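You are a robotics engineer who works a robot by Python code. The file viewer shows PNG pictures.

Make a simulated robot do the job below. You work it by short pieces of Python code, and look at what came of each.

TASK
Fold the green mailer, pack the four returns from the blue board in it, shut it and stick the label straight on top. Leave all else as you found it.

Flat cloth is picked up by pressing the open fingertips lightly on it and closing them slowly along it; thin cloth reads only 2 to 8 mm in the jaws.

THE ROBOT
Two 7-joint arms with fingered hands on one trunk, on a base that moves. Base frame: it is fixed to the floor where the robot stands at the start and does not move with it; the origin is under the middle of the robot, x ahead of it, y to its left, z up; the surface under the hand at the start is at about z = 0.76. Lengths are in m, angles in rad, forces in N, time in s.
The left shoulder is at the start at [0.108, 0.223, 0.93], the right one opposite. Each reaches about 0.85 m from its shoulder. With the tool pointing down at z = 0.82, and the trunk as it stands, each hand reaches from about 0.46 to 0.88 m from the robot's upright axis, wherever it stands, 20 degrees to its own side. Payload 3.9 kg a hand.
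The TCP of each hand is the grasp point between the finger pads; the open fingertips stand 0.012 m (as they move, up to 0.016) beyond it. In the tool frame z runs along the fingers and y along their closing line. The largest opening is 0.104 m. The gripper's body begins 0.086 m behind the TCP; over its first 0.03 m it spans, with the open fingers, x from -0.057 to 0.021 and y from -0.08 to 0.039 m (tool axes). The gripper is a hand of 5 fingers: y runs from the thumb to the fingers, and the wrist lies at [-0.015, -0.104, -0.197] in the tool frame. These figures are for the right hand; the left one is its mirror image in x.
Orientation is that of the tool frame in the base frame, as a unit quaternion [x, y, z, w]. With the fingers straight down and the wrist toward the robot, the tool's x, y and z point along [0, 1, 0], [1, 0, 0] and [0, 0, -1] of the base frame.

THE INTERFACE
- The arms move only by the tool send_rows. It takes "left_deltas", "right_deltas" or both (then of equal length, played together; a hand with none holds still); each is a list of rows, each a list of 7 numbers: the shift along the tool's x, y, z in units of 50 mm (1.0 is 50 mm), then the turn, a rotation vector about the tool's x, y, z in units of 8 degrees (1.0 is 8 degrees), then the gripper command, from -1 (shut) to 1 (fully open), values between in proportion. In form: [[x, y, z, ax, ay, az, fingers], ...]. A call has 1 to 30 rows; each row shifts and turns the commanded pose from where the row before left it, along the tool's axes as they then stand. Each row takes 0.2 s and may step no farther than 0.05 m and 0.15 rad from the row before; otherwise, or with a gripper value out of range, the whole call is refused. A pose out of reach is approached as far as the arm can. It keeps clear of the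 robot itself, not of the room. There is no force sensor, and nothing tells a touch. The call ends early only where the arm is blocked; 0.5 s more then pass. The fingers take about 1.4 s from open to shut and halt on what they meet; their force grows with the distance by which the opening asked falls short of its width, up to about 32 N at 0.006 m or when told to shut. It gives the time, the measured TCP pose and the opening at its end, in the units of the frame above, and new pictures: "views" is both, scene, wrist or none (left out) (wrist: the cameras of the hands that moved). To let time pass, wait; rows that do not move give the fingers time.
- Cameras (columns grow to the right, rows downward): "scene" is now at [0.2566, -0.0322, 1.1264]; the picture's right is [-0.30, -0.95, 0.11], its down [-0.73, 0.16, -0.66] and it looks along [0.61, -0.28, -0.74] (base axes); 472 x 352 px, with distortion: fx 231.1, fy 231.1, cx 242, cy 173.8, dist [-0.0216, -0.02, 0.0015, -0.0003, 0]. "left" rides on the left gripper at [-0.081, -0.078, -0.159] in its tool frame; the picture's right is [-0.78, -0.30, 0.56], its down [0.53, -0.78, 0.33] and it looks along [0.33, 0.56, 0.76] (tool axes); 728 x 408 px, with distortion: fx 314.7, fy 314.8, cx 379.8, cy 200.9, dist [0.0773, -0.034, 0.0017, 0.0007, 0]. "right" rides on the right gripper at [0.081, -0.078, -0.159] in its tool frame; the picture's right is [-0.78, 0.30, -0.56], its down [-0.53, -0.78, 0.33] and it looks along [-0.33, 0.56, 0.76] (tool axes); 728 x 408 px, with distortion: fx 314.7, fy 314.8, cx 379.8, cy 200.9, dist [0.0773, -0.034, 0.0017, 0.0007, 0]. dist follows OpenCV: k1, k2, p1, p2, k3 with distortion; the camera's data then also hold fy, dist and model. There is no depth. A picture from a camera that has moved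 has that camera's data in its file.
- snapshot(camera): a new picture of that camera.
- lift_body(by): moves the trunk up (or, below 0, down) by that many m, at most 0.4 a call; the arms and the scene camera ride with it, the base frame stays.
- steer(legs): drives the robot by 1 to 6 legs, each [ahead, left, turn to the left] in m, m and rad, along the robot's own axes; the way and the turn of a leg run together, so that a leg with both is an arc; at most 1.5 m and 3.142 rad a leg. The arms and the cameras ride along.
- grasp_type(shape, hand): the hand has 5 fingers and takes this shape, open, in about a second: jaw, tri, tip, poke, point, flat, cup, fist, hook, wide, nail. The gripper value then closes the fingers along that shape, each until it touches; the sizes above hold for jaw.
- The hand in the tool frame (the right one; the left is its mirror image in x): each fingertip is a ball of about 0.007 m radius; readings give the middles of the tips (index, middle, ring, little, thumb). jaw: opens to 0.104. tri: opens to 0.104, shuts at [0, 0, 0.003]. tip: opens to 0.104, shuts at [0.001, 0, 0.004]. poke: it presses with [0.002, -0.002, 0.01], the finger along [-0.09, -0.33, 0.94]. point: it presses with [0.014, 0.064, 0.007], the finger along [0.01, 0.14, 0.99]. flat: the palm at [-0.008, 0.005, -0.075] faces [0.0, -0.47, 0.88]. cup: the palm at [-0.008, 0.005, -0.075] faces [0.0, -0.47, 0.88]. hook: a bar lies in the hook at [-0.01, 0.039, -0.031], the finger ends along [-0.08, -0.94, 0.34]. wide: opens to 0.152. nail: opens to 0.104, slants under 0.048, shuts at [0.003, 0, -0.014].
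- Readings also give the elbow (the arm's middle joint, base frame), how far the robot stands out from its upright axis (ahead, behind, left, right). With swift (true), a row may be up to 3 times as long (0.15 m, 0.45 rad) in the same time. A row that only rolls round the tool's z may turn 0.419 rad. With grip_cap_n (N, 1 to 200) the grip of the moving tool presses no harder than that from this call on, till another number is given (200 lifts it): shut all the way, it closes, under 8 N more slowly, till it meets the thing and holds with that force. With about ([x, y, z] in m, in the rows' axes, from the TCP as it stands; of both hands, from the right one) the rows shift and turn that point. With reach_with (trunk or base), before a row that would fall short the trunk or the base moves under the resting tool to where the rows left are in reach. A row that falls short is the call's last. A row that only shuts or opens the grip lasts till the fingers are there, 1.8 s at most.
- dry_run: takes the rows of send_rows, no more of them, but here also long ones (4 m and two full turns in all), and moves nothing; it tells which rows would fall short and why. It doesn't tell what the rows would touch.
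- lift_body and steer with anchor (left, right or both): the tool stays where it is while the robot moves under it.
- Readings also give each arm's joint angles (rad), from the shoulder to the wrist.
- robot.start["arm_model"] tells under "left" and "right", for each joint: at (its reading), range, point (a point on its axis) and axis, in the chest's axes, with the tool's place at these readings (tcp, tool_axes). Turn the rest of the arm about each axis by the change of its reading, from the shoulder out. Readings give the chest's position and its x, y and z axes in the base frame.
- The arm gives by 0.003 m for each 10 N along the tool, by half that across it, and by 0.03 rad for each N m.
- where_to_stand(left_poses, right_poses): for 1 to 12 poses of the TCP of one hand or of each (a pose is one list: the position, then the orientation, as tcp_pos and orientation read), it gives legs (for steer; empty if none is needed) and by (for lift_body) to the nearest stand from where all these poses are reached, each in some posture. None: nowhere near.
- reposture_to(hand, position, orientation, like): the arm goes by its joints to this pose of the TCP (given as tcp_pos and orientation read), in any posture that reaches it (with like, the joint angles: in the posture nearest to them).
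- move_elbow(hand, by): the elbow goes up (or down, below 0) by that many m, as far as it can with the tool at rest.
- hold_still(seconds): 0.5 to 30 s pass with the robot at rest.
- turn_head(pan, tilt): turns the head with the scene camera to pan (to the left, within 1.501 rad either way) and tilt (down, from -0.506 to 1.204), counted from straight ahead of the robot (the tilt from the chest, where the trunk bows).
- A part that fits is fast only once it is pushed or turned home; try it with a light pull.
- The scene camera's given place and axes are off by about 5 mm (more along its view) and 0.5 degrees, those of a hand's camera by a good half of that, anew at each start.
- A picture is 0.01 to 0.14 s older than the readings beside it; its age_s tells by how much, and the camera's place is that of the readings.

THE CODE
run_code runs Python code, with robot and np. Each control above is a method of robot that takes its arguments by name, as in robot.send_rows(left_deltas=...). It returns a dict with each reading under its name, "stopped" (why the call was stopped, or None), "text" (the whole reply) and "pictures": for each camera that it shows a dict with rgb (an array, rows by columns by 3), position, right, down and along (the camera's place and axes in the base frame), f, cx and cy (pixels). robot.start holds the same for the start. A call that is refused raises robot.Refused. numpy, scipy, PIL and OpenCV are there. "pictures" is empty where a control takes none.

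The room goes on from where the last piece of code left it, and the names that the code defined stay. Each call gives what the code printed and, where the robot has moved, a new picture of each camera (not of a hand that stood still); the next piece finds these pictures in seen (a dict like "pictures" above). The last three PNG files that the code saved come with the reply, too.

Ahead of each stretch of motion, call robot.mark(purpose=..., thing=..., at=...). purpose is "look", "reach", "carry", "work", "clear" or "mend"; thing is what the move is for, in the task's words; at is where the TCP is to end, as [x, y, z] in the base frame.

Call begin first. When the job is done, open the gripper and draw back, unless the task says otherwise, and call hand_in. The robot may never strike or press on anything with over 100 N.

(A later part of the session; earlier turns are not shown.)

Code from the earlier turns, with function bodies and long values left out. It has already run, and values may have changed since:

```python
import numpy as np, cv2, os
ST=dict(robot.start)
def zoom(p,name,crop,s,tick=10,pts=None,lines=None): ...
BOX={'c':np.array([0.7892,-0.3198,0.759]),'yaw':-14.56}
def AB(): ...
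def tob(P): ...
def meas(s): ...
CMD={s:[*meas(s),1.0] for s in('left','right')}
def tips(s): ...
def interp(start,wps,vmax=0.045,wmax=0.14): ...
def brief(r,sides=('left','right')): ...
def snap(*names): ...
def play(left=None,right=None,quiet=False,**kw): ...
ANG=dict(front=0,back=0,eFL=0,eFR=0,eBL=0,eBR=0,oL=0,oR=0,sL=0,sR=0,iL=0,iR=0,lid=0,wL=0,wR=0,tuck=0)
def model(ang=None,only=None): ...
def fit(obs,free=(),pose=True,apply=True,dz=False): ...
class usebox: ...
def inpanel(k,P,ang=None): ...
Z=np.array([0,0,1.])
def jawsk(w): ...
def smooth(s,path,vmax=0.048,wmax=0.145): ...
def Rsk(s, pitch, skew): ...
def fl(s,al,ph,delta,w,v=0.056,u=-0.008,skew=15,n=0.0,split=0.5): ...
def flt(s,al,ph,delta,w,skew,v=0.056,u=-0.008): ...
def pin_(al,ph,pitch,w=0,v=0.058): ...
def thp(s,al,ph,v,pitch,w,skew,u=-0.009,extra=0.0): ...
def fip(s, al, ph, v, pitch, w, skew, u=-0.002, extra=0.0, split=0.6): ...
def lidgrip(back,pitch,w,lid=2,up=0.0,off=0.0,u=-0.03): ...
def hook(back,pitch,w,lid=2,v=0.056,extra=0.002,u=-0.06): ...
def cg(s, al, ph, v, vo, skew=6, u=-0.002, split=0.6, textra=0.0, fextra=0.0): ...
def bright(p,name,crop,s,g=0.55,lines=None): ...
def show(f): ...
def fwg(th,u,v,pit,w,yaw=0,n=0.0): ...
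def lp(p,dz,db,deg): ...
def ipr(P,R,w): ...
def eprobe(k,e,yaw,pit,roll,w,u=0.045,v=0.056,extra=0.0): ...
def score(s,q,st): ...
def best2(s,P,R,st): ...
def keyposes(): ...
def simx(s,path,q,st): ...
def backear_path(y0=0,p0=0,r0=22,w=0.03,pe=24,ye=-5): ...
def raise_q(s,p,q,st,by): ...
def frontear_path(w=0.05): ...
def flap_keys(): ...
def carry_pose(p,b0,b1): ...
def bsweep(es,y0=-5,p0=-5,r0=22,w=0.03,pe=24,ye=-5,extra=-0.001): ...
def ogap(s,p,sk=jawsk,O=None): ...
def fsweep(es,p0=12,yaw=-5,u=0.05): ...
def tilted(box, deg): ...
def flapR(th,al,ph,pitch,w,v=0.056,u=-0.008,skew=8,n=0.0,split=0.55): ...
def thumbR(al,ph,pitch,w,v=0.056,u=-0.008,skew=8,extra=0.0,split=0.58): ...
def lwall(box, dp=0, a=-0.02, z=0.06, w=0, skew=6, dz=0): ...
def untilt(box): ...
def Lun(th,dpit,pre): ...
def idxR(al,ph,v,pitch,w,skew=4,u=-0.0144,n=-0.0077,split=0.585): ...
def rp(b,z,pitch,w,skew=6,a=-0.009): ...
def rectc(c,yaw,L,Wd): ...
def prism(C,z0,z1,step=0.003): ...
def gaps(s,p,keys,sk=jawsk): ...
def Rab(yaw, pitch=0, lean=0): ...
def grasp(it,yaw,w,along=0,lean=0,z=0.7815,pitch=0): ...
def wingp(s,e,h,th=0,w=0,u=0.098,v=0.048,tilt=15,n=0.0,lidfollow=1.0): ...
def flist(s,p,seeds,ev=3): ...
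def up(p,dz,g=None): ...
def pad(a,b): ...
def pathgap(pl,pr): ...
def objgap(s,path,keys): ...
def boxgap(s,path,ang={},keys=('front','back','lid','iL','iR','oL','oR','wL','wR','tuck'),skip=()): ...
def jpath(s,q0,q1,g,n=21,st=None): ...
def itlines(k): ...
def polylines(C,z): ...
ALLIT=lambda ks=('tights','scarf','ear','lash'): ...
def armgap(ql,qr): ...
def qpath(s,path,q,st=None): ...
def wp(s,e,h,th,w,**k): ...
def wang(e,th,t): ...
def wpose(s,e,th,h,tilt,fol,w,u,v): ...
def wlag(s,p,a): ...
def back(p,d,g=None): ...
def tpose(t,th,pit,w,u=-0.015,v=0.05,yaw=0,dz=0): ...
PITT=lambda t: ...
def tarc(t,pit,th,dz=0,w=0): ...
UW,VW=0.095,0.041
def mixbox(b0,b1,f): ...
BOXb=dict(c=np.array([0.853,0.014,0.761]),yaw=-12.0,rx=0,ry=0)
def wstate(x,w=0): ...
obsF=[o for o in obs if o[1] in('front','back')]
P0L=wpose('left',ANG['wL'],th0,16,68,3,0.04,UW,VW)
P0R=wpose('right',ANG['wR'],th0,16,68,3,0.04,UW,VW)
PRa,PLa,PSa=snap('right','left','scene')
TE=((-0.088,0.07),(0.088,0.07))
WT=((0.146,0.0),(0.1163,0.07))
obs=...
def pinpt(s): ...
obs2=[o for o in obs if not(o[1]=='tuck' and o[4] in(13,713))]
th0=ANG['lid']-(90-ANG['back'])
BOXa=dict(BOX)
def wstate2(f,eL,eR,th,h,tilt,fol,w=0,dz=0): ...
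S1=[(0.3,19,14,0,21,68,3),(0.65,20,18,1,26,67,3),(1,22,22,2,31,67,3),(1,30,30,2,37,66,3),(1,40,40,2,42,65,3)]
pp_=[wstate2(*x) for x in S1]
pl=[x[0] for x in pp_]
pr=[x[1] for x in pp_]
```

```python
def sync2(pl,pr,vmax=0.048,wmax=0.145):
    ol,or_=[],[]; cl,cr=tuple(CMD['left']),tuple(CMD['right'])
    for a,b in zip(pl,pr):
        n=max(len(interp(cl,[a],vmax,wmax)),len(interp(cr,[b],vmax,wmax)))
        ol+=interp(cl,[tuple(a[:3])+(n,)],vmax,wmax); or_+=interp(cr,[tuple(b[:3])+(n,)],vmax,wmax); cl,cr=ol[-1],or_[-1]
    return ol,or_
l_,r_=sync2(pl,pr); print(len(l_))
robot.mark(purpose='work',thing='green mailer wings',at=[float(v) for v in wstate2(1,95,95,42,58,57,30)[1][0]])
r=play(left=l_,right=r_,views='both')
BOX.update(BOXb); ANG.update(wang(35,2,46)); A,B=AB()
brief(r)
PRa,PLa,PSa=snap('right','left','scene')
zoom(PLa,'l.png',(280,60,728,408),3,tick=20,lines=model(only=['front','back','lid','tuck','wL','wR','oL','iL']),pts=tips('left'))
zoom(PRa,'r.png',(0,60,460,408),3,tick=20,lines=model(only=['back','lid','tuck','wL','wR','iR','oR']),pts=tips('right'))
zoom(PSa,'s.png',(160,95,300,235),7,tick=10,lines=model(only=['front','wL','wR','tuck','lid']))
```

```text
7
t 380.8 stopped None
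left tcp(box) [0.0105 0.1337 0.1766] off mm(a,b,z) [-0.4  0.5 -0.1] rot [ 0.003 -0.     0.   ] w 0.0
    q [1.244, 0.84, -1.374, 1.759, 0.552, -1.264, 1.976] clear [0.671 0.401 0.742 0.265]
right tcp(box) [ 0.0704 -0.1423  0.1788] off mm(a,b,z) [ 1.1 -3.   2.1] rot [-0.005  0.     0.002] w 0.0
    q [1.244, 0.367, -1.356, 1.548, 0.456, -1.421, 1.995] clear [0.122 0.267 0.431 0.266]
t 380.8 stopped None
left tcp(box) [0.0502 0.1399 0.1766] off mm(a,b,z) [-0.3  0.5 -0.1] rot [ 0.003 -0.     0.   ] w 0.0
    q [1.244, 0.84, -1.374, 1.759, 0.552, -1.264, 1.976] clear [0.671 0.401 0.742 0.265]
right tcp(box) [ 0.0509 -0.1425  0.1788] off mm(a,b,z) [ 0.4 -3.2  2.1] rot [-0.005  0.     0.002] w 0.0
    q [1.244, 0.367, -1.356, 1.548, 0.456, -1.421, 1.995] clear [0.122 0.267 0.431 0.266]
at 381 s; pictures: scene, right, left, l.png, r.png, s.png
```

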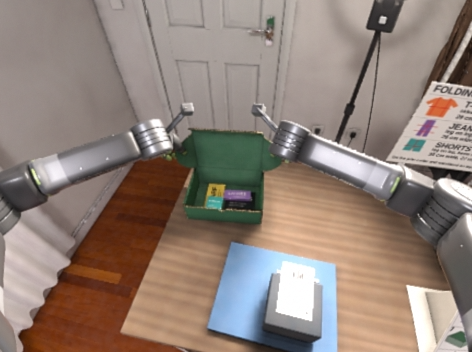

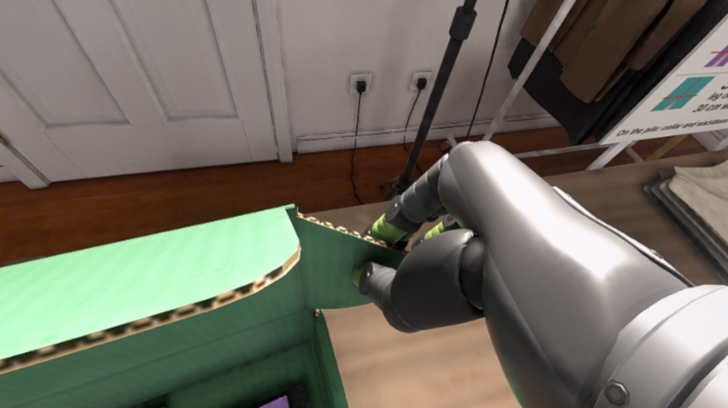

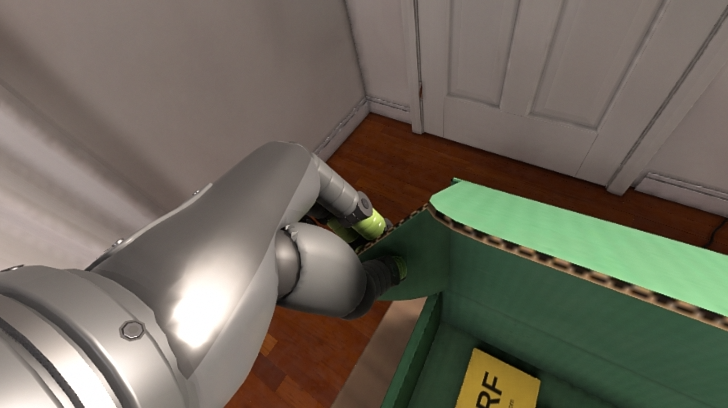

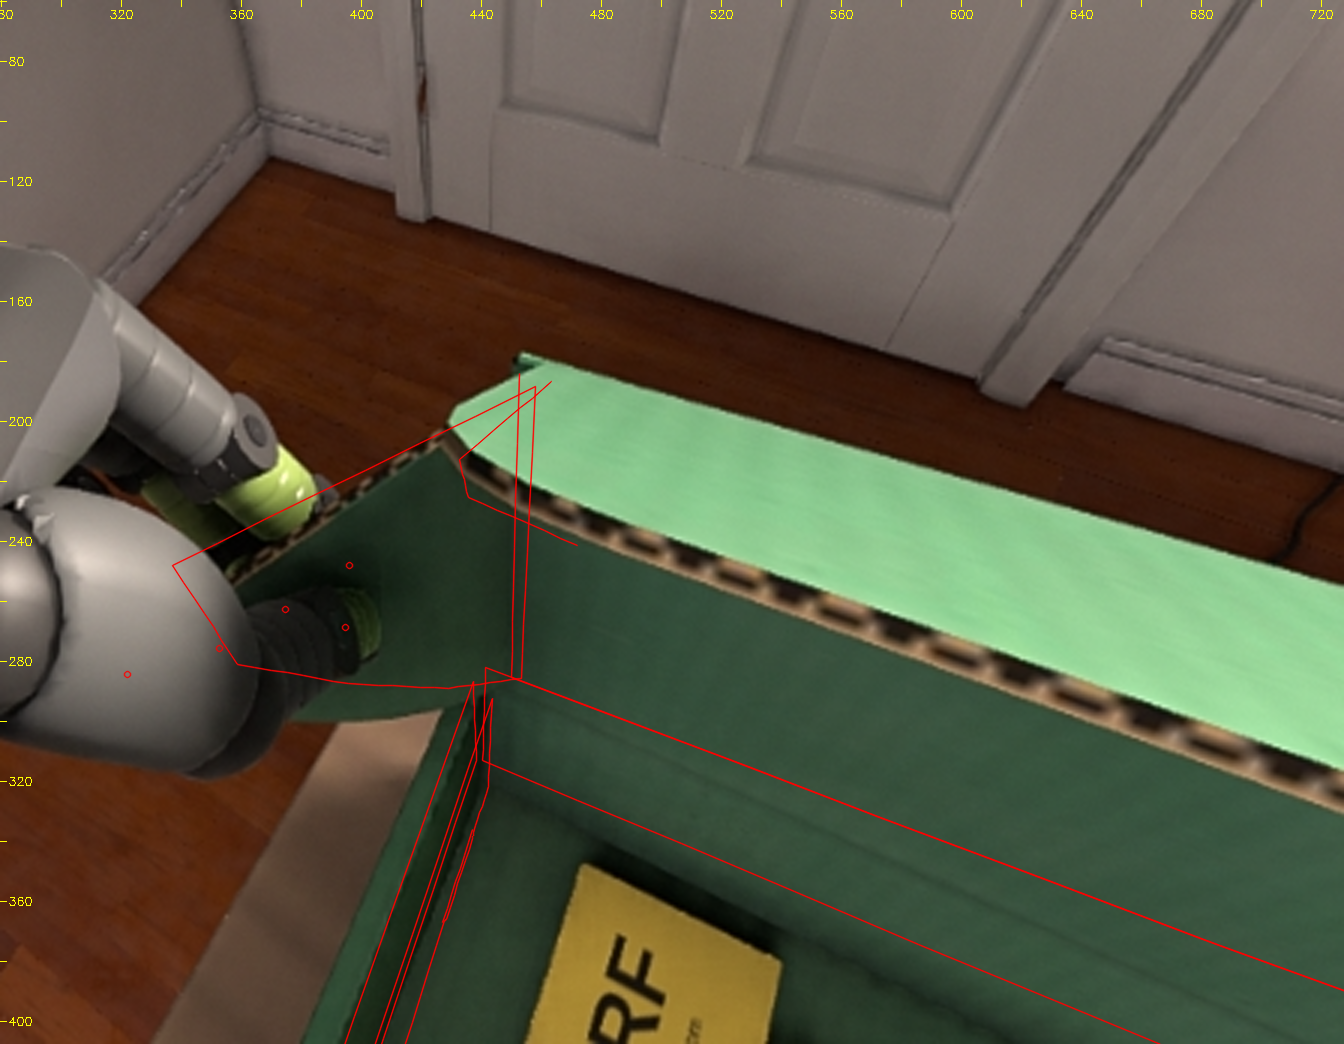

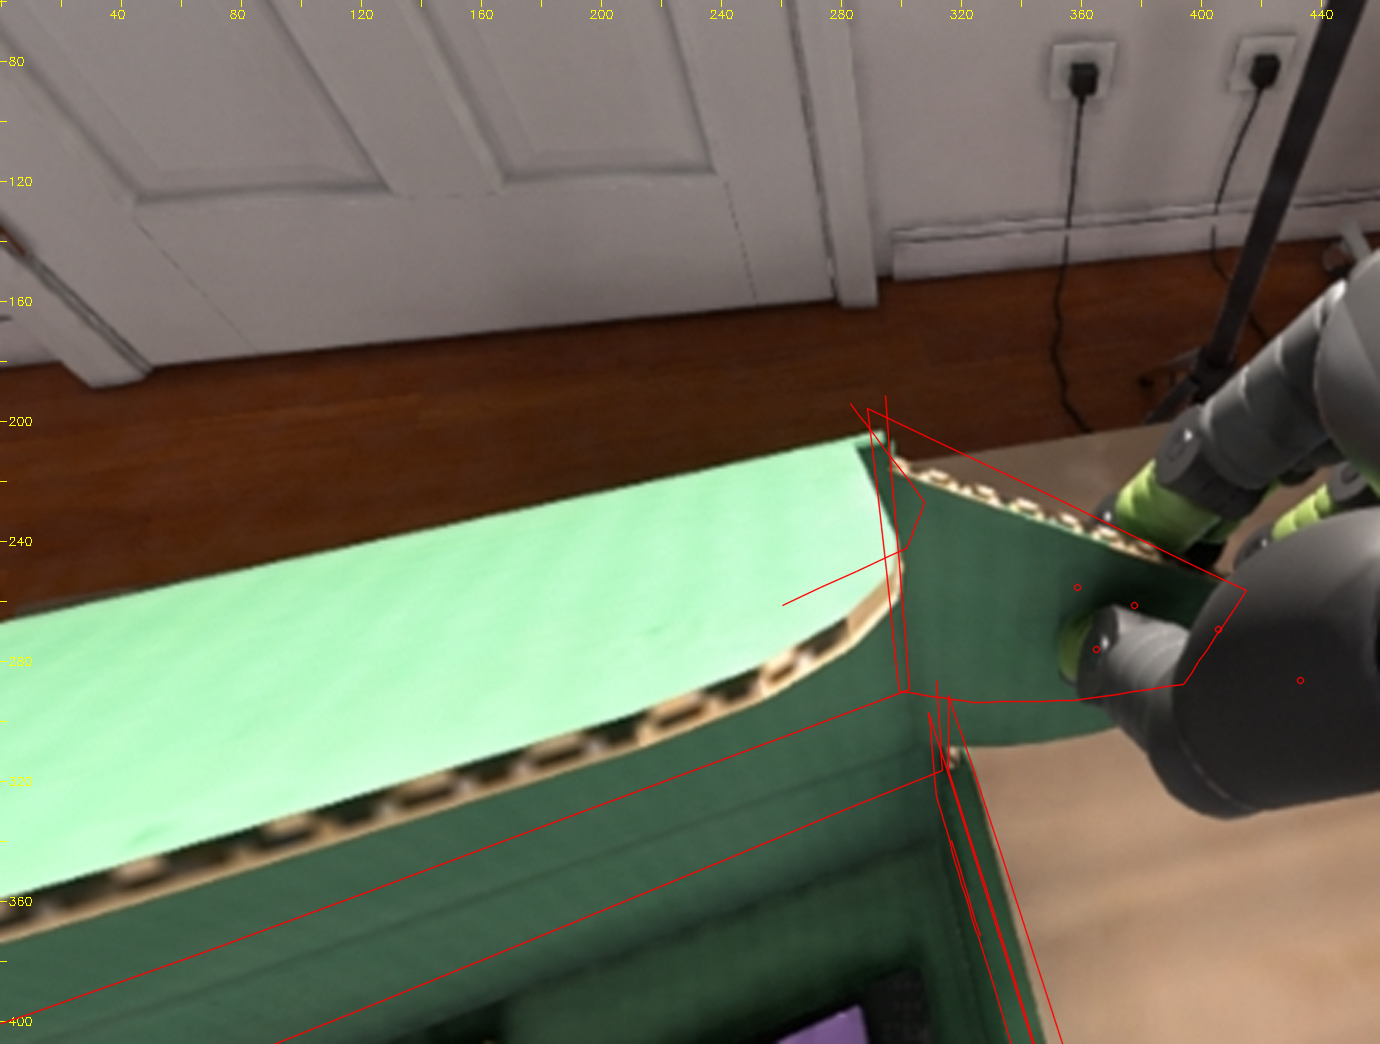

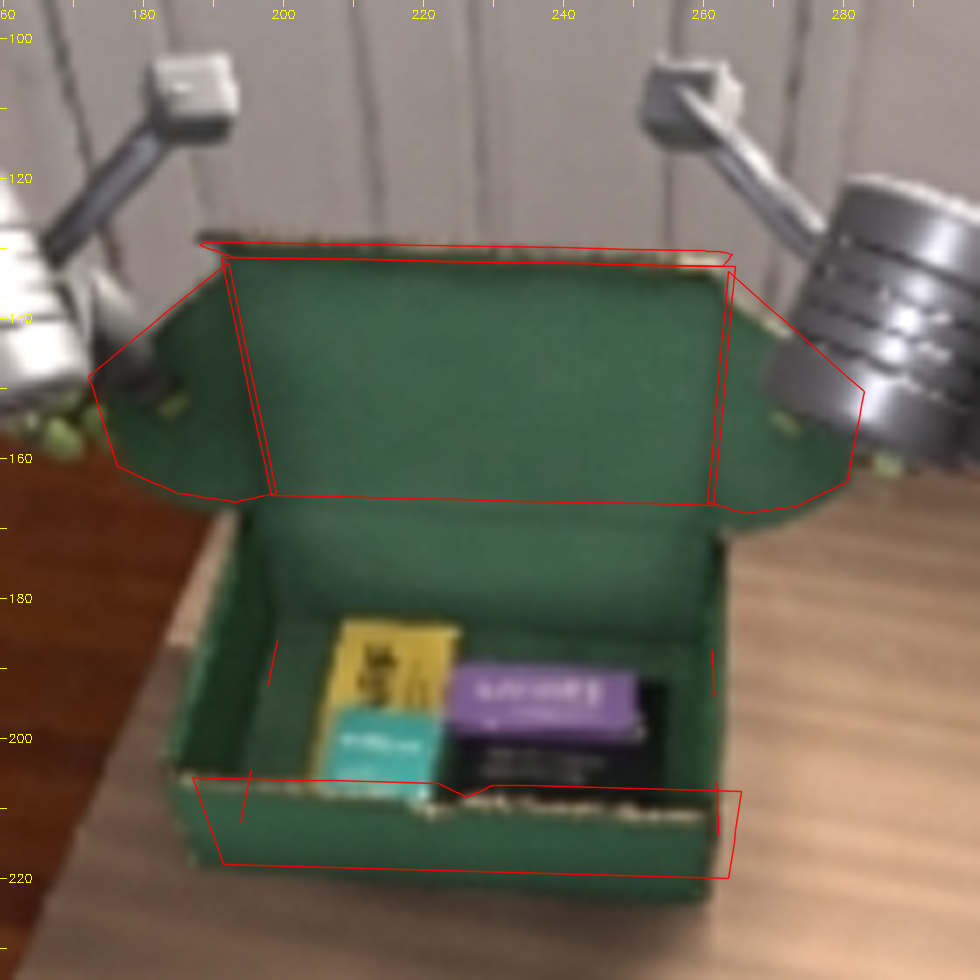

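```python
OT=((-0.07,0.0783),(0.07,0.0783))
obs=[(PLa,'lid',0.1083,0.1485,452.3,178),(PLa,'wL',*WT,379.7,239.7,'l'),(PLa,'wL',*WT,419.7,211.3,'l'),(PLa,'tuck',*TE,479.7,233.7,'l'),(PLa,'tuck',*TE,546.3,260.7,'l'),
(PRa,'lid',-0.1083,0.1485,295.7,205.3),(PRa,'wR',*WT,316.3,220.7,'l'),(PRa,'wR',*WT,383,243.7,'l'),(PRa,'tuck',*TE,226.3,297,'l'),(PRa,'tuck',*TE,143,323,'l'),(PRa,'back',-0.116,0.0786,316.3,310.3)]
obS=[(PSa,'front',0.116,0.0768,185,205.4),(PSa,'front',-0.116,0.0768,261.3,211.3),(PSa,'front',-0.116,0,260.7,223.4),(PSa,'front',0.116,0,188.1,218.3)]
fit(obs+obS*3,free=('lid','tuck','wL','wR'))
A,B=AB(); print('th',ANG['lid']-(90-ANG['back'])); print(inpanel('wL',pinpt('left')),inpanel('wR',pinpt('right')),tob(pinpt('left')),tob(pinpt('right')))
zoom(PLa,'l.png',(280,140,728,408),3,tick=20,lines=model(only=['front','back','lid','tuck','wL','wR','oL','iL']),pts=tips('left'))
zoom(PRa,'r.png',(0,140,460,408),3,tick=20,lines=model(only=['back','lid','tuck','wL','wR','iR','oR']),pts=tips('right'))
```

```text
box [0.843  0.0223 0.761 ] yaw -14.98 moved [-11.5   6.   -0. ] {'lid': np.float64(1.4), 'tuck': np.float64(49.3), 'wL': np.float64(51.7), 'wR': np.float64(25.8)} res [-0.4  0.2  0.3 -0.6  1.3 -2.4  0.1  0.1  1.1 -0.3  0.9  0.2 -0.6 -3.8 -1.8  1.5  0.8  1.2 -0.2  1.3 -0.   1.1 -1.8  1.5  0.8  1.2 -0.2  1.3 -0.   1.1 -1.8
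  1.5  0.8  1.2 -0.2  1.3 -0.   1.1]
th -1.5894735486415317
[[ 0.0931  0.04   -0.0054]] [[ 0.0958  0.039  -0.0045]] [0.0571 0.1346 0.1744] [ 0.0722 -0.1425  0.1766]
at 381 s; pictures: l.png, r.png
```

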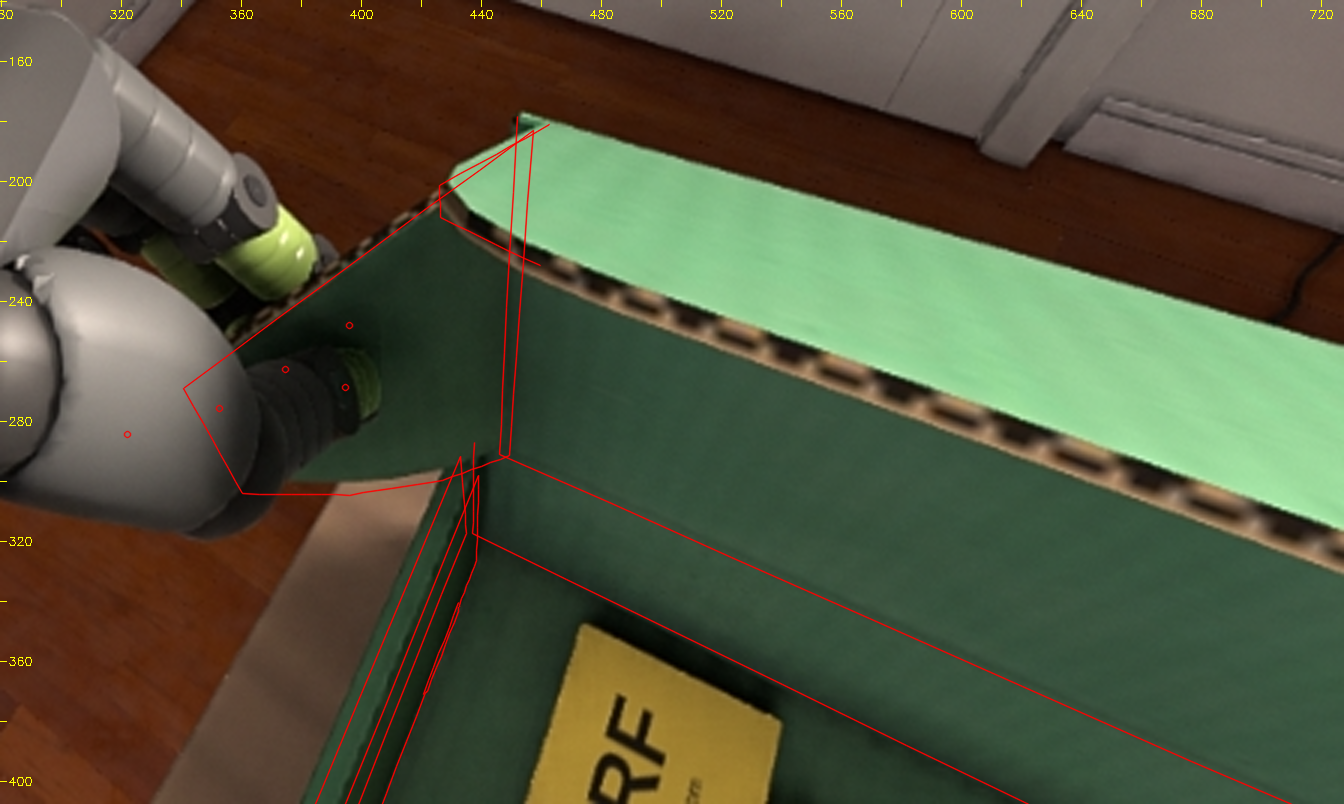

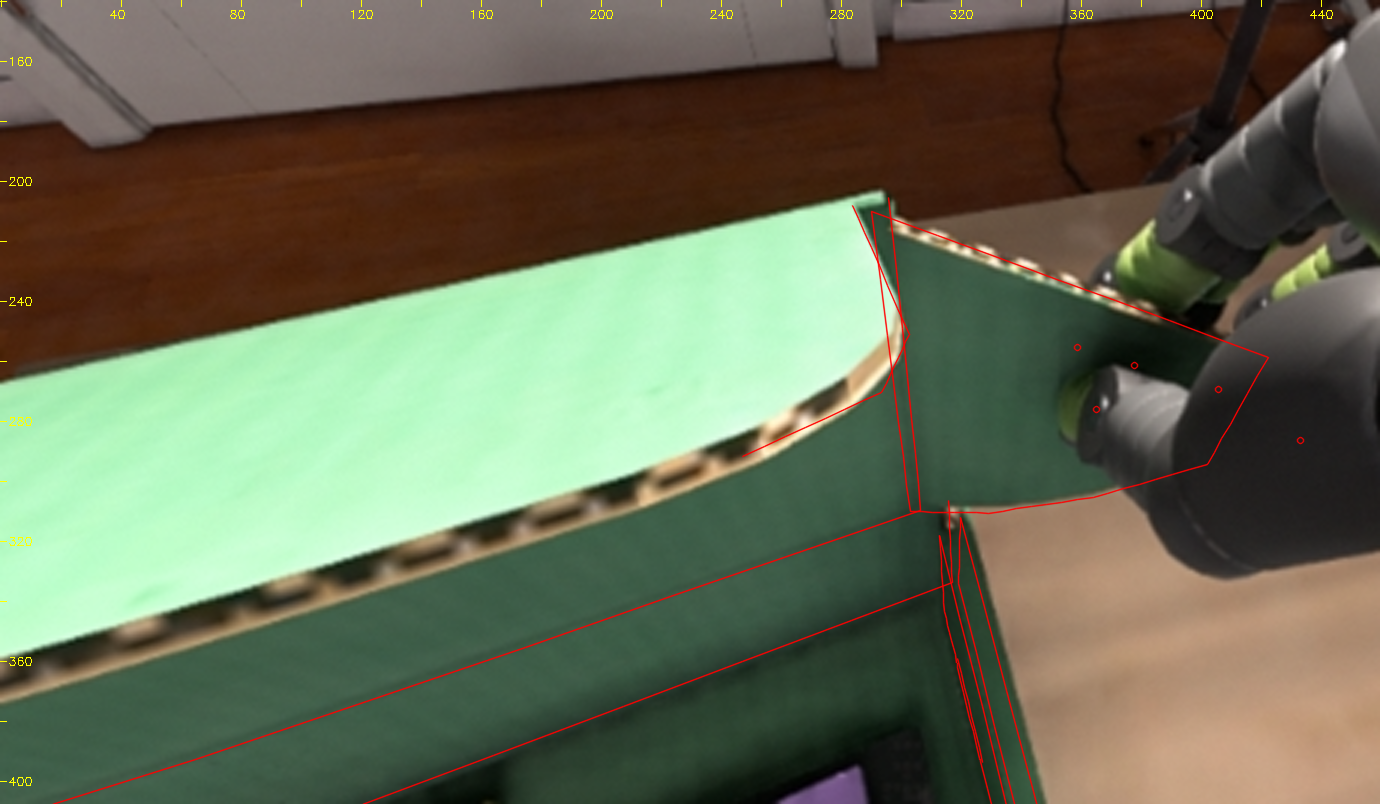

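```python
def wpose3(s,e,th,h,tilt,fol,w=0,dz=0,uv=None):
    u,v=uv or UV[s]; p=wpose(s,e,th,h,tilt,fol,w,u,v); A,B=AB(); t=np.radians(th)
    return (p[0]+0.0035*(A*np.cos(t)+Z*np.sin(t))+0.002*B*(1 if s=='left' else -1)+dz*Z,p[1],p[2])
UV={'left':(0.0935,0.0412),'right':(0.0955,0.039)}
th0=ANG['lid']-(90-ANG['back'])
print(np.round(tob(wpose3('left',49,th0,45,65,3)[0])-tob(meas('left')[0]),4),np.round(tob(wpose3('right',25,th0,39,65,3)[0])-tob(meas('right')[0]),4))
S2=[(53,40,0,45,45,64,3,-0.0015),(62,55,1,46,51,63,3,-0.002),(73,70,2,49,55,62,4,-0.002),(85,85,3,53,57,60,4,-0.002),(97,97,4,57,58,58,5,-0.002)]
pl=[wpose3('left',x[0],x[2],x[3],x[5],x[6],dz=x[7]) for x in S2]; pr=[wpose3('right',x[1],x[2],x[4],x[5],x[6],dz=x[7]) for x in S2]
l_,r_=sync2(pl,pr); print(len(l_),pathgap(l_,r_))
print(simx('left',l_,np.array(ST['left_joint angles']),None)[1]); print(simx('right',r_,np.array(ST['right_joint angles']),None)[1])
r=play(left=l_,right=r_,views='both')
ANG.update(wang(92,4,47))
PRa,PLa,PSa=snap('right','left','scene')
zoom(PLa,'l.png',(280,140,728,408),3,tick=20,lines=model(only=['front','back','lid','tuck','wL','wR','oL','iL']),pts=tips('left'))
zoom(PRa,'r.png',(0,140,460,408),3,tick=20,lines=model(only=['back','lid','tuck','wL','wR','iR','oR']),pts=tips('right'))
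zoom(PSa,'s.png',(160,95,300,235),7,tick=10,lines=model(only=['front','wL','wR','tuck','lid']))
```

```text
[ 0.0004 -0.0001  0.0003] [-0.     -0.0003 -0.0003]
5 (0.05, 'c', 'c', 4)
card 0.609 prn 0.339 tab 0.246 err 0.000 |q6| 1.25 jump 0.10 marg 0.56 q [ 1.15  0.76 -1.37  1.86  0.33 -1.45  2.34]
card 0.127 prn 0.228 tab 0.248 err 0.000 |q6| 1.52 jump 0.12 marg 0.30 q [ 1.17  0.2  -1.39  1.57  0.24 -1.71  2.42]
t 382.3 stopped None
left tcp(box) [0.0361 0.1115 0.173 ] off mm(a,b,z) [0.5 7.  2.2] rot [ 0.011 -0.004  0.028] w 0.0
    q [1.141, 0.763, -1.354, 1.864, 0.319, -1.48, 2.34] clear [0.611 0.342 0.715 0.249]
right tcp(box) [ 0.0401 -0.1129  0.174 ] off mm(a,b,z) [ 2.6 -8.3  1.1] rot [-0.015  0.007 -0.024] w 0.0
    q [1.178, 0.202, -1.398, 1.567, 0.246, -1.731, 2.431] clear [0.158 0.232 0.454 0.25 ]
at 382 s; pictures: scene, right, left, l.png, r.png, s.png
```

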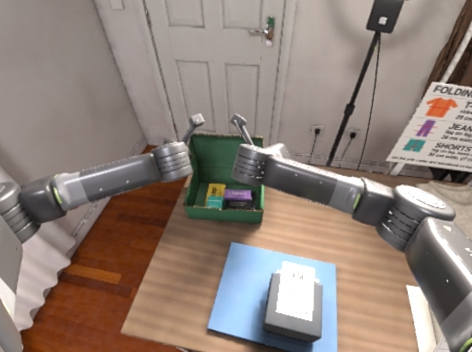

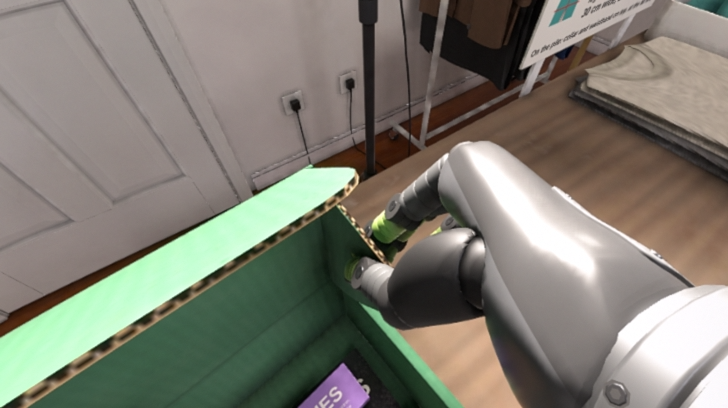

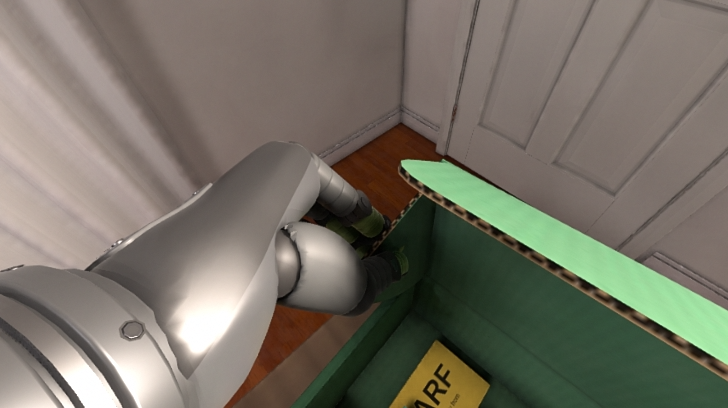

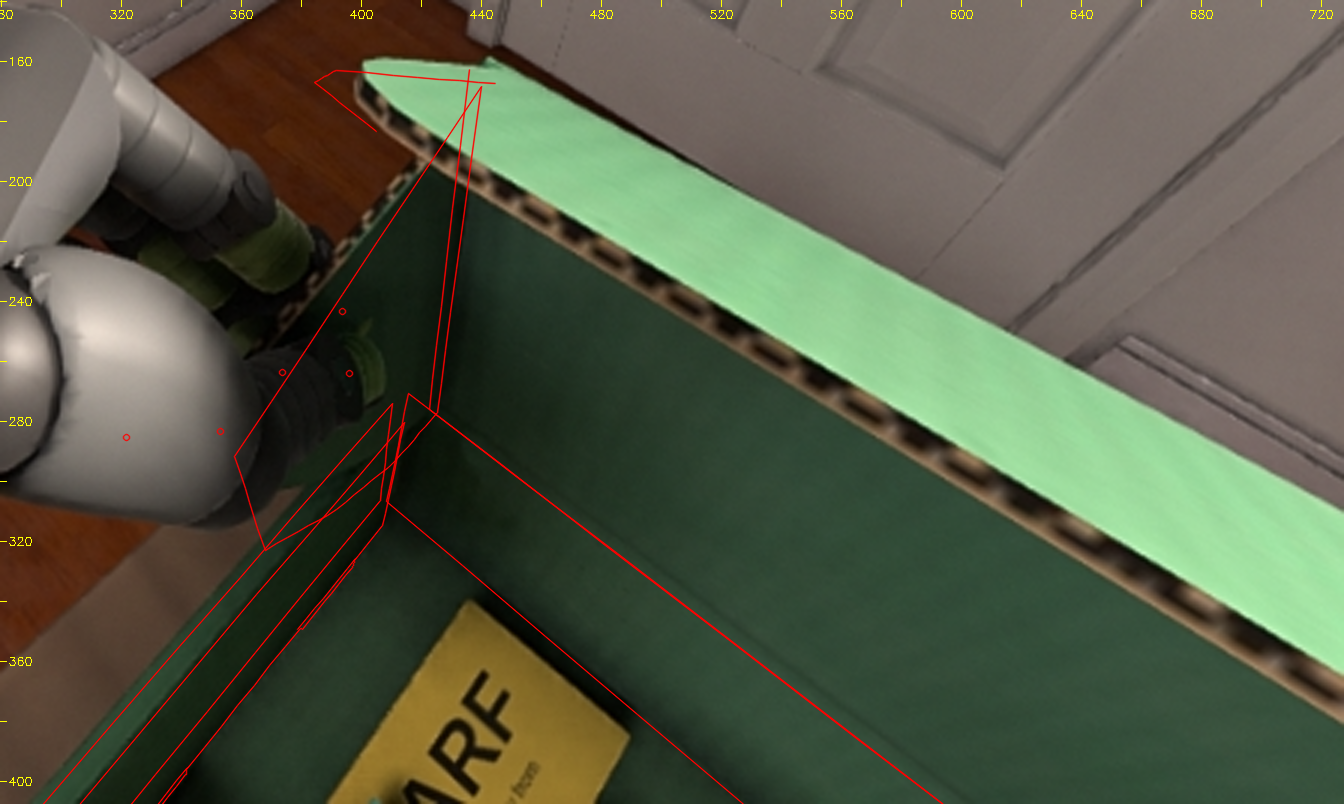

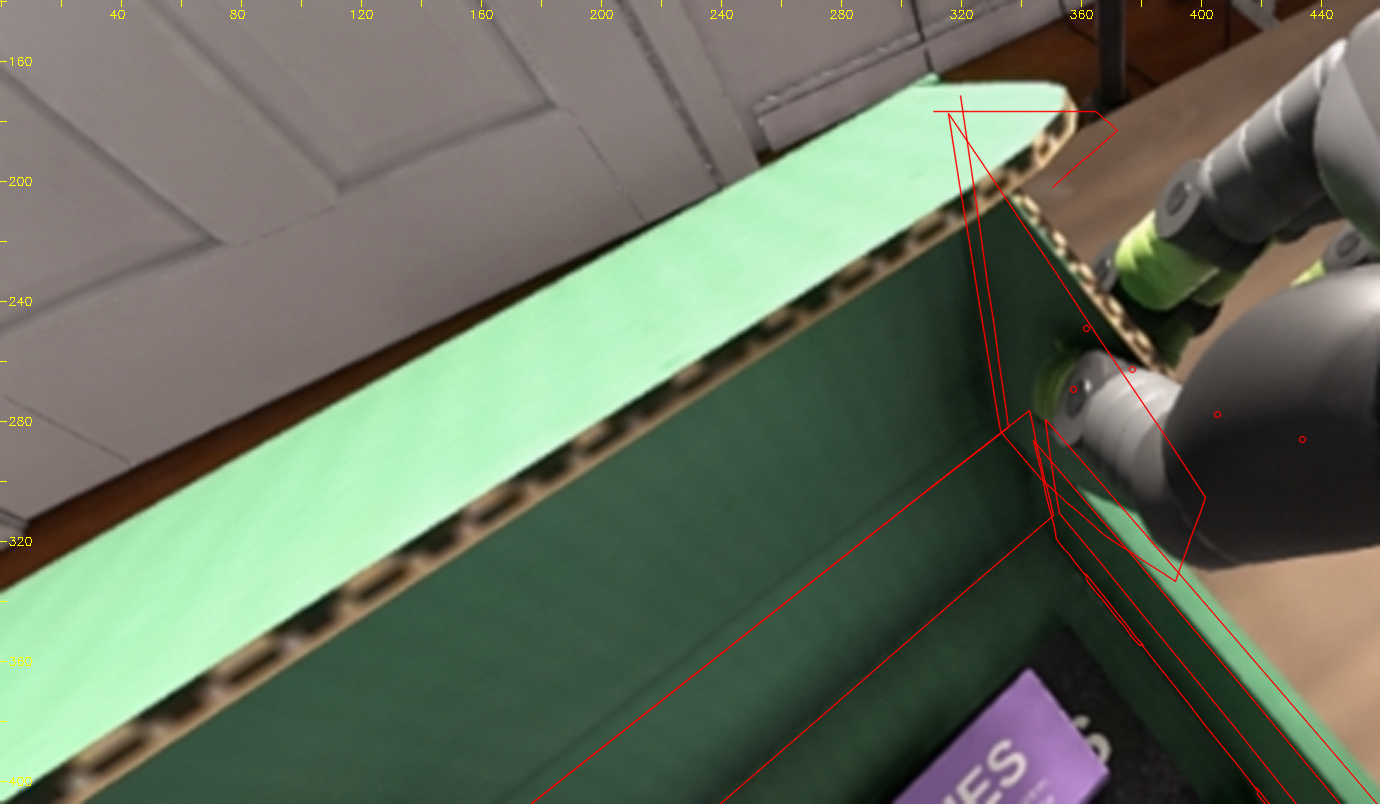

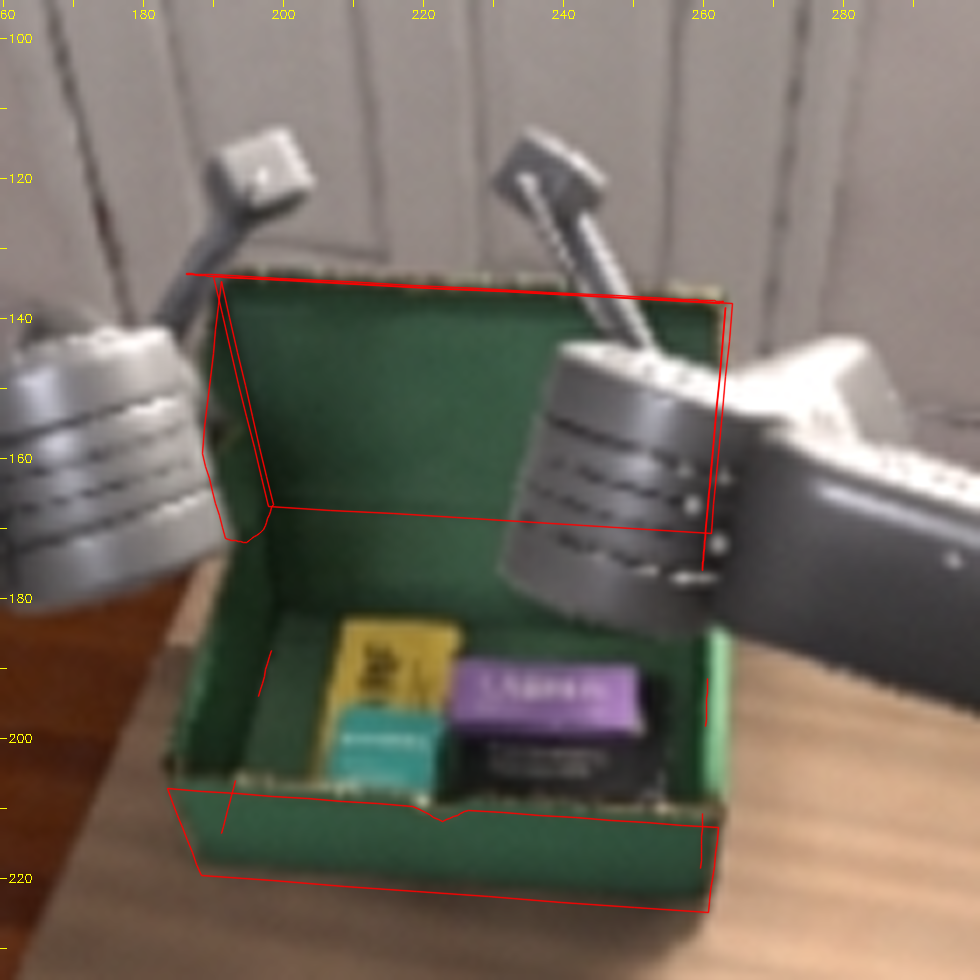

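```python
ST_=((-0.07,0.0033),(0.07,0.0033)); LH=((-0.1,0),(0.1,0))
ANG.update(wL=80,wR=80)
obs=[(PLa,'lid',0.1083,0.1485,442.3,159),(PLa,'wL',*WT,376.3,244.7,'l'),(PLa,'wL',*WT,414.7,199,'l'),(PLa,'tuck',*TE,439.7,201.7,'l'),(PLa,'tuck',*TE,533,257,'l'),(PLa,'lid',*LH,519.7,347,'l'),(PLa,'sL',*ST_,323,378,'l'),
(PRa,'lid',-0.1083,0.1485,312,164),(PRa,'wR',*WT,343,209,'l'),(PRa,'wR',*WT,383,258,'l'),(PRa,'tuck',*TE,313,215.3,'l'),(PRa,'tuck',*TE,229.7,266.3,'l'),(PRa,'lid',*LH,239.7,347,'l'),(PRa,'sR',*ST_,429.7,378,'l')]
obS=[(PSa,'front',0.116,0.0768,184.7,204.9),(PSa,'front',-0.116,0.0768,262.4,210.3),(PSa,'front',-0.116,0,261.7,222.9),(PSa,'front',0.116,0,188.9,217.7)]
fit(obs+obS*2,free=('lid','tuck','wL','wR'))
A,B=AB(); print('th',ANG['lid']-(90-ANG['back'])); print(inpanel('wL',pinpt('left')),inpanel('wR',pinpt('right')),tob(pinpt('left')),tob(pinpt('right')))
print(np.round(tob(tips('left')),4)); print(np.round(tob(tips('right')),4))
zoom(PLa,'l.png',(300,140,560,408),4,tick=20,lines=model(only=['lid','wL','oL','iL']),pts=tips('left'))
zoom(PRa,'r.png',(200,140,460,408),4,tick=20,lines=model(only=['lid','wR','iR','oR']),pts=tips('right'))
```

```text
box [0.8478 0.0201 0.761 ] yaw -14.29 moved [ 5.2 -0.8  0. ] {'lid': np.float64(6.8), 'tuck': np.float64(49.6), 'wL': np.float64(83.9), 'wR': np.float64(85.0)} res [-1.4 -0.9 -0.1  0.2 -1.  -0.9 -3.1 -3.3 -0.5 -0.1 -1.1  0.5 -0.5  2.2  1.6  0.  -0.3  1.3  0.5  0.6 -0.4  0.2  0.2  0.9 -0.3  1.3  0.5  0.6 -0.4  0.2  0.2
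  0.9]
th 3.7751240404067268
[[ 0.0938  0.0413 -0.0002]] [[ 0.0946  0.0399 -0.0018]] [0.0354 0.11   0.1713] [ 0.0368 -0.1108  0.1723]
[[ 0.0434  0.1151  0.1726]
 [ 0.0277  0.1184  0.1642]
 [ 0.0115  0.1214  0.1583]
 [-0.0019  0.1357  0.1578]
 [ 0.0329  0.1046  0.1735]]
[[ 0.0432 -0.1146  0.1731]
 [ 0.0317 -0.1167  0.1687]
 [ 0.0158 -0.1263  0.1593]
 [ 0.0001 -0.1352  0.1597]
 [ 0.0337 -0.1031  0.1751]]
at 382 s; pictures: l.png, r.png
```

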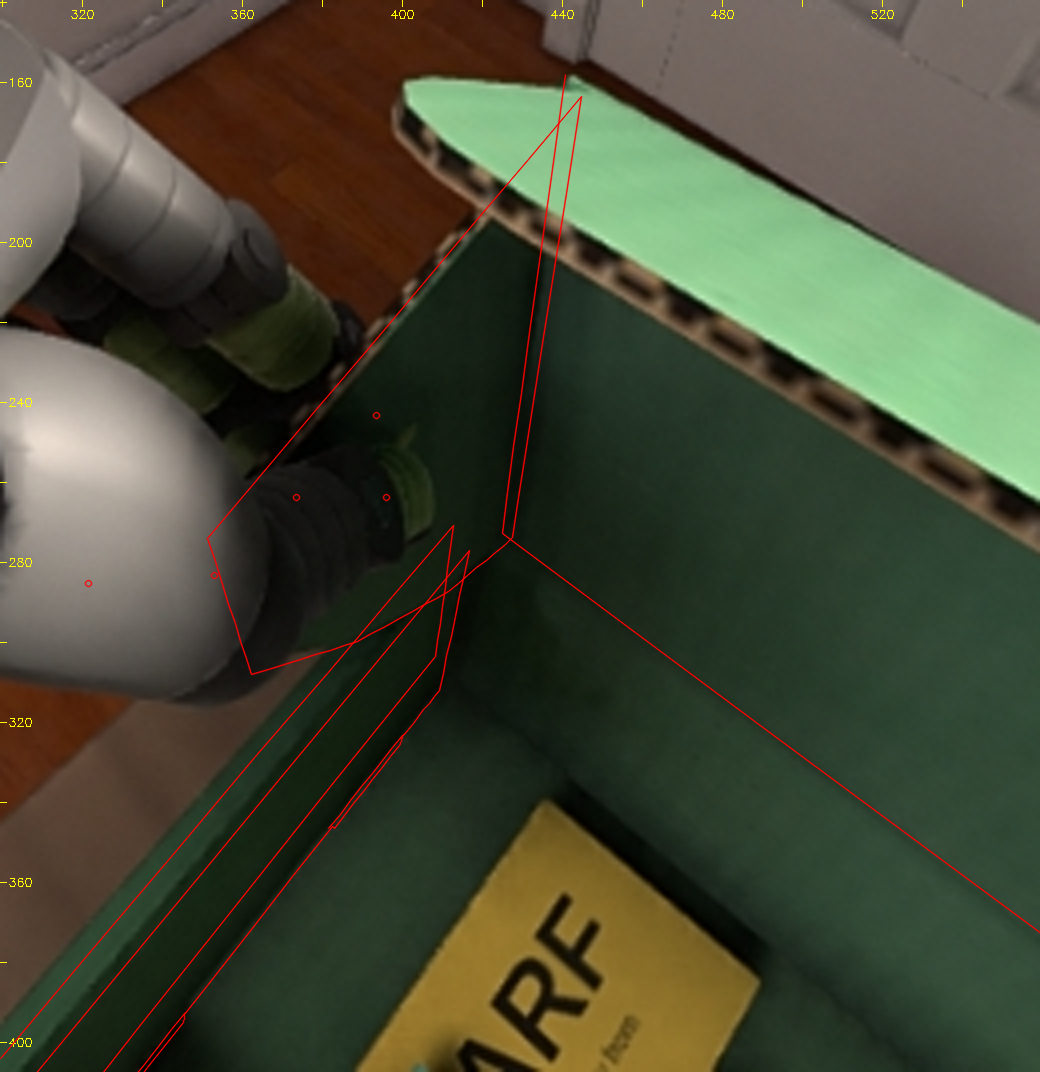

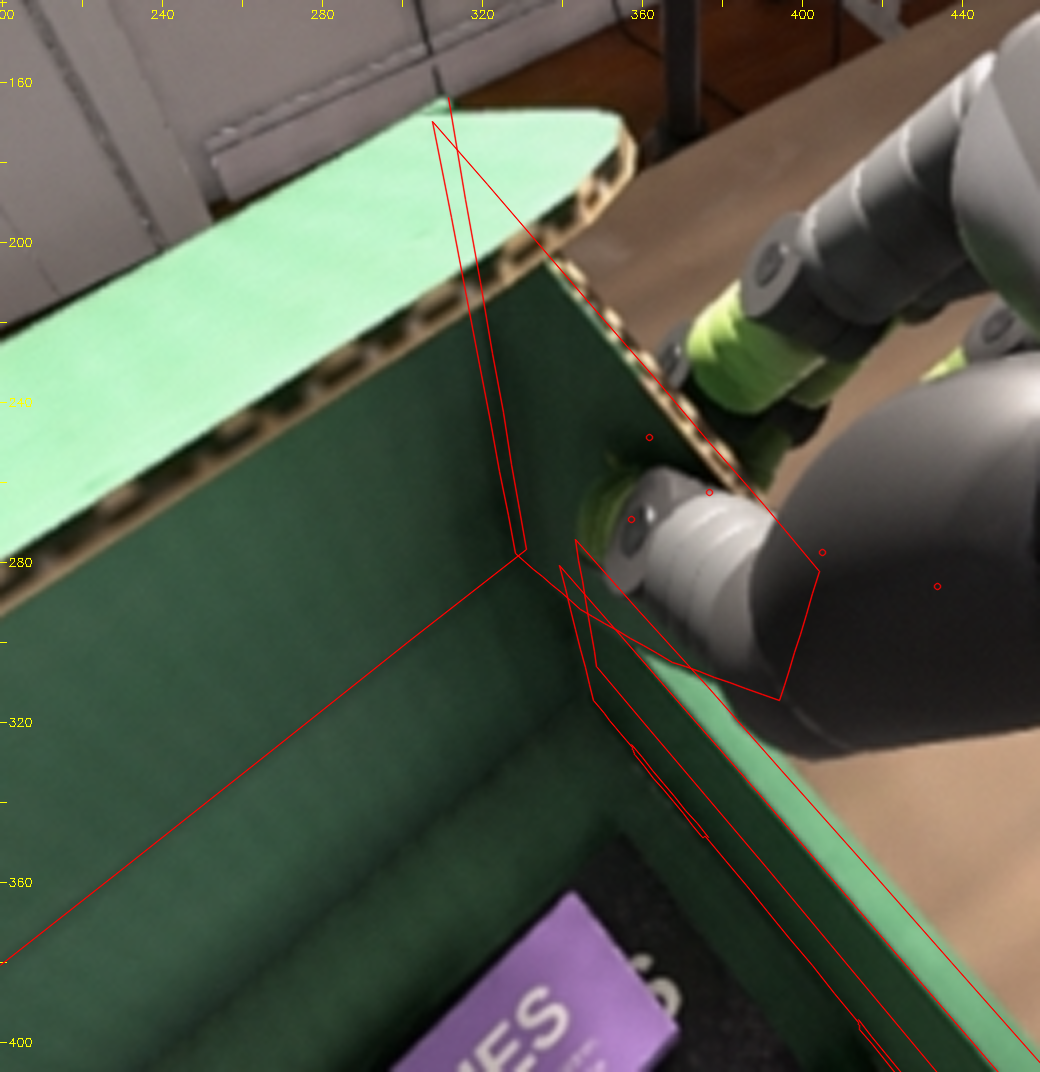

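```python
UV={'left':(0.0938,0.0413),'right':(0.0946,0.0399)}
def wpose4(s,e,th,h,tilt,fol,inw,w=0,dz=-0.002):
    p=wpose(s,e,th,h,tilt,fol,w,*UV[s]); A,B=AB()
    return (p[0]-inw*B*(1 if s=='left' else -1)+dz*Z,p[1],p[2])
for s in('left','right'): print(np.round(tob(wpose4(s,84.5,3.8,57.5,58,5,0.0075)[0])-tob(CMD[s][0]),4))
S3=[(93,4,58,58,5,0.009),(94,8,58,58,8,0.0095),(94,14,58,57,12,0.0095),(94,20,58,57,16,0.0095),(93,26,58,57,20,0.0095)]
pl=[wpose4('left',*x) for x in S3]; pr=[wpose4('right',*x) for x in S3]
l_,r_=sync2(pl,pr); print(len(l_),pathgap(l_,r_))
print(simx('left',l_,np.array(ST['left_joint angles']),None)[1]); print(simx('right',r_,np.array(ST['right_joint angles']),None)[1])
```

```text
[ 0.0005 -0.001   0.0002]
[ 0.0023  0.0004 -0.001 ]
5 (0.03, 'c', 'c', 1)
card 0.582 prn 0.268 tab 0.195 err 0.000 |q6| 1.48 jump 0.13 marg 0.36 q [ 0.97  0.77 -1.46  1.96 -0.14 -1.48  2.64]
card 0.142 prn 0.167 tab 0.196 err 0.000 |q6| 1.69 jump 0.10 marg 0.29 q [ 1.07  0.22 -1.58  1.66 -0.1  -1.72  2.67]
at 382 s; pictures: none, as the robot has not moved
```

```python
S3=[(93,4,56,58,5,0.009),(94,8,56,58,8,0.0095),(94,14,56,57,12,0.0095),(94,20,56,57,16,0.0095),(93,26,56,57,20,0.0095)]
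pl=[wpose4('left',*x) for x in S3]; pr=[wpose4('right',*x) for x in S3]
l_,r_=sync2(pl,pr); print(len(l_),pathgap(l_,r_))
r=play(left=l_,right=r_,views='both')
ANG.update(wang(93,24,49))
print(tob(pinpt('left')),tob(pinpt('right')))
PRa,PLa,PSa=snap('right','left','scene')
zoom(PLa,'l.png',(280,120,620,408),3.5,tick=20,lines=model(only=['lid','wL','oL','iL']),pts=tips('left'))
zoom(PRa,'r.png',(140,120,480,408),3.5,tick=20,lines=model(only=['lid','wR','iR','oR']),pts=tips('right'))
zoom(PSa,'s.png',(160,95,300,235),7,tick=10,lines=model(only=['front','wL','wR','tuck','lid']))
```

```text
5 (0.034, 'c', 'c', 1)
t 383.9 stopped None
left tcp(box) [0.0011 0.1054 0.1482] off mm(a,b,z) [0.2 9.6 2.8] rot [ 0.012 -0.014  0.039] w 0.0
    q [0.965, 0.794, -1.454, 1.974, -0.159, -1.482, 2.62] clear [0.589 0.273 0.727 0.196]
right tcp(box) [ 0.0031 -0.1071  0.1489] off mm(a,b,z) [  1.3 -11.1   2.1] rot [-0.024 -0.003 -0.042] w 0.0
    q [1.075, 0.232, -1.58, 1.677, -0.11, -1.738, 2.649] clear [0.137 0.164 0.468 0.197]
[0.0046 0.1036 0.1475] [ 0.0066 -0.1052  0.1482]
at 384 s; pictures: scene, right, left, l.png, r.png, s.png
```

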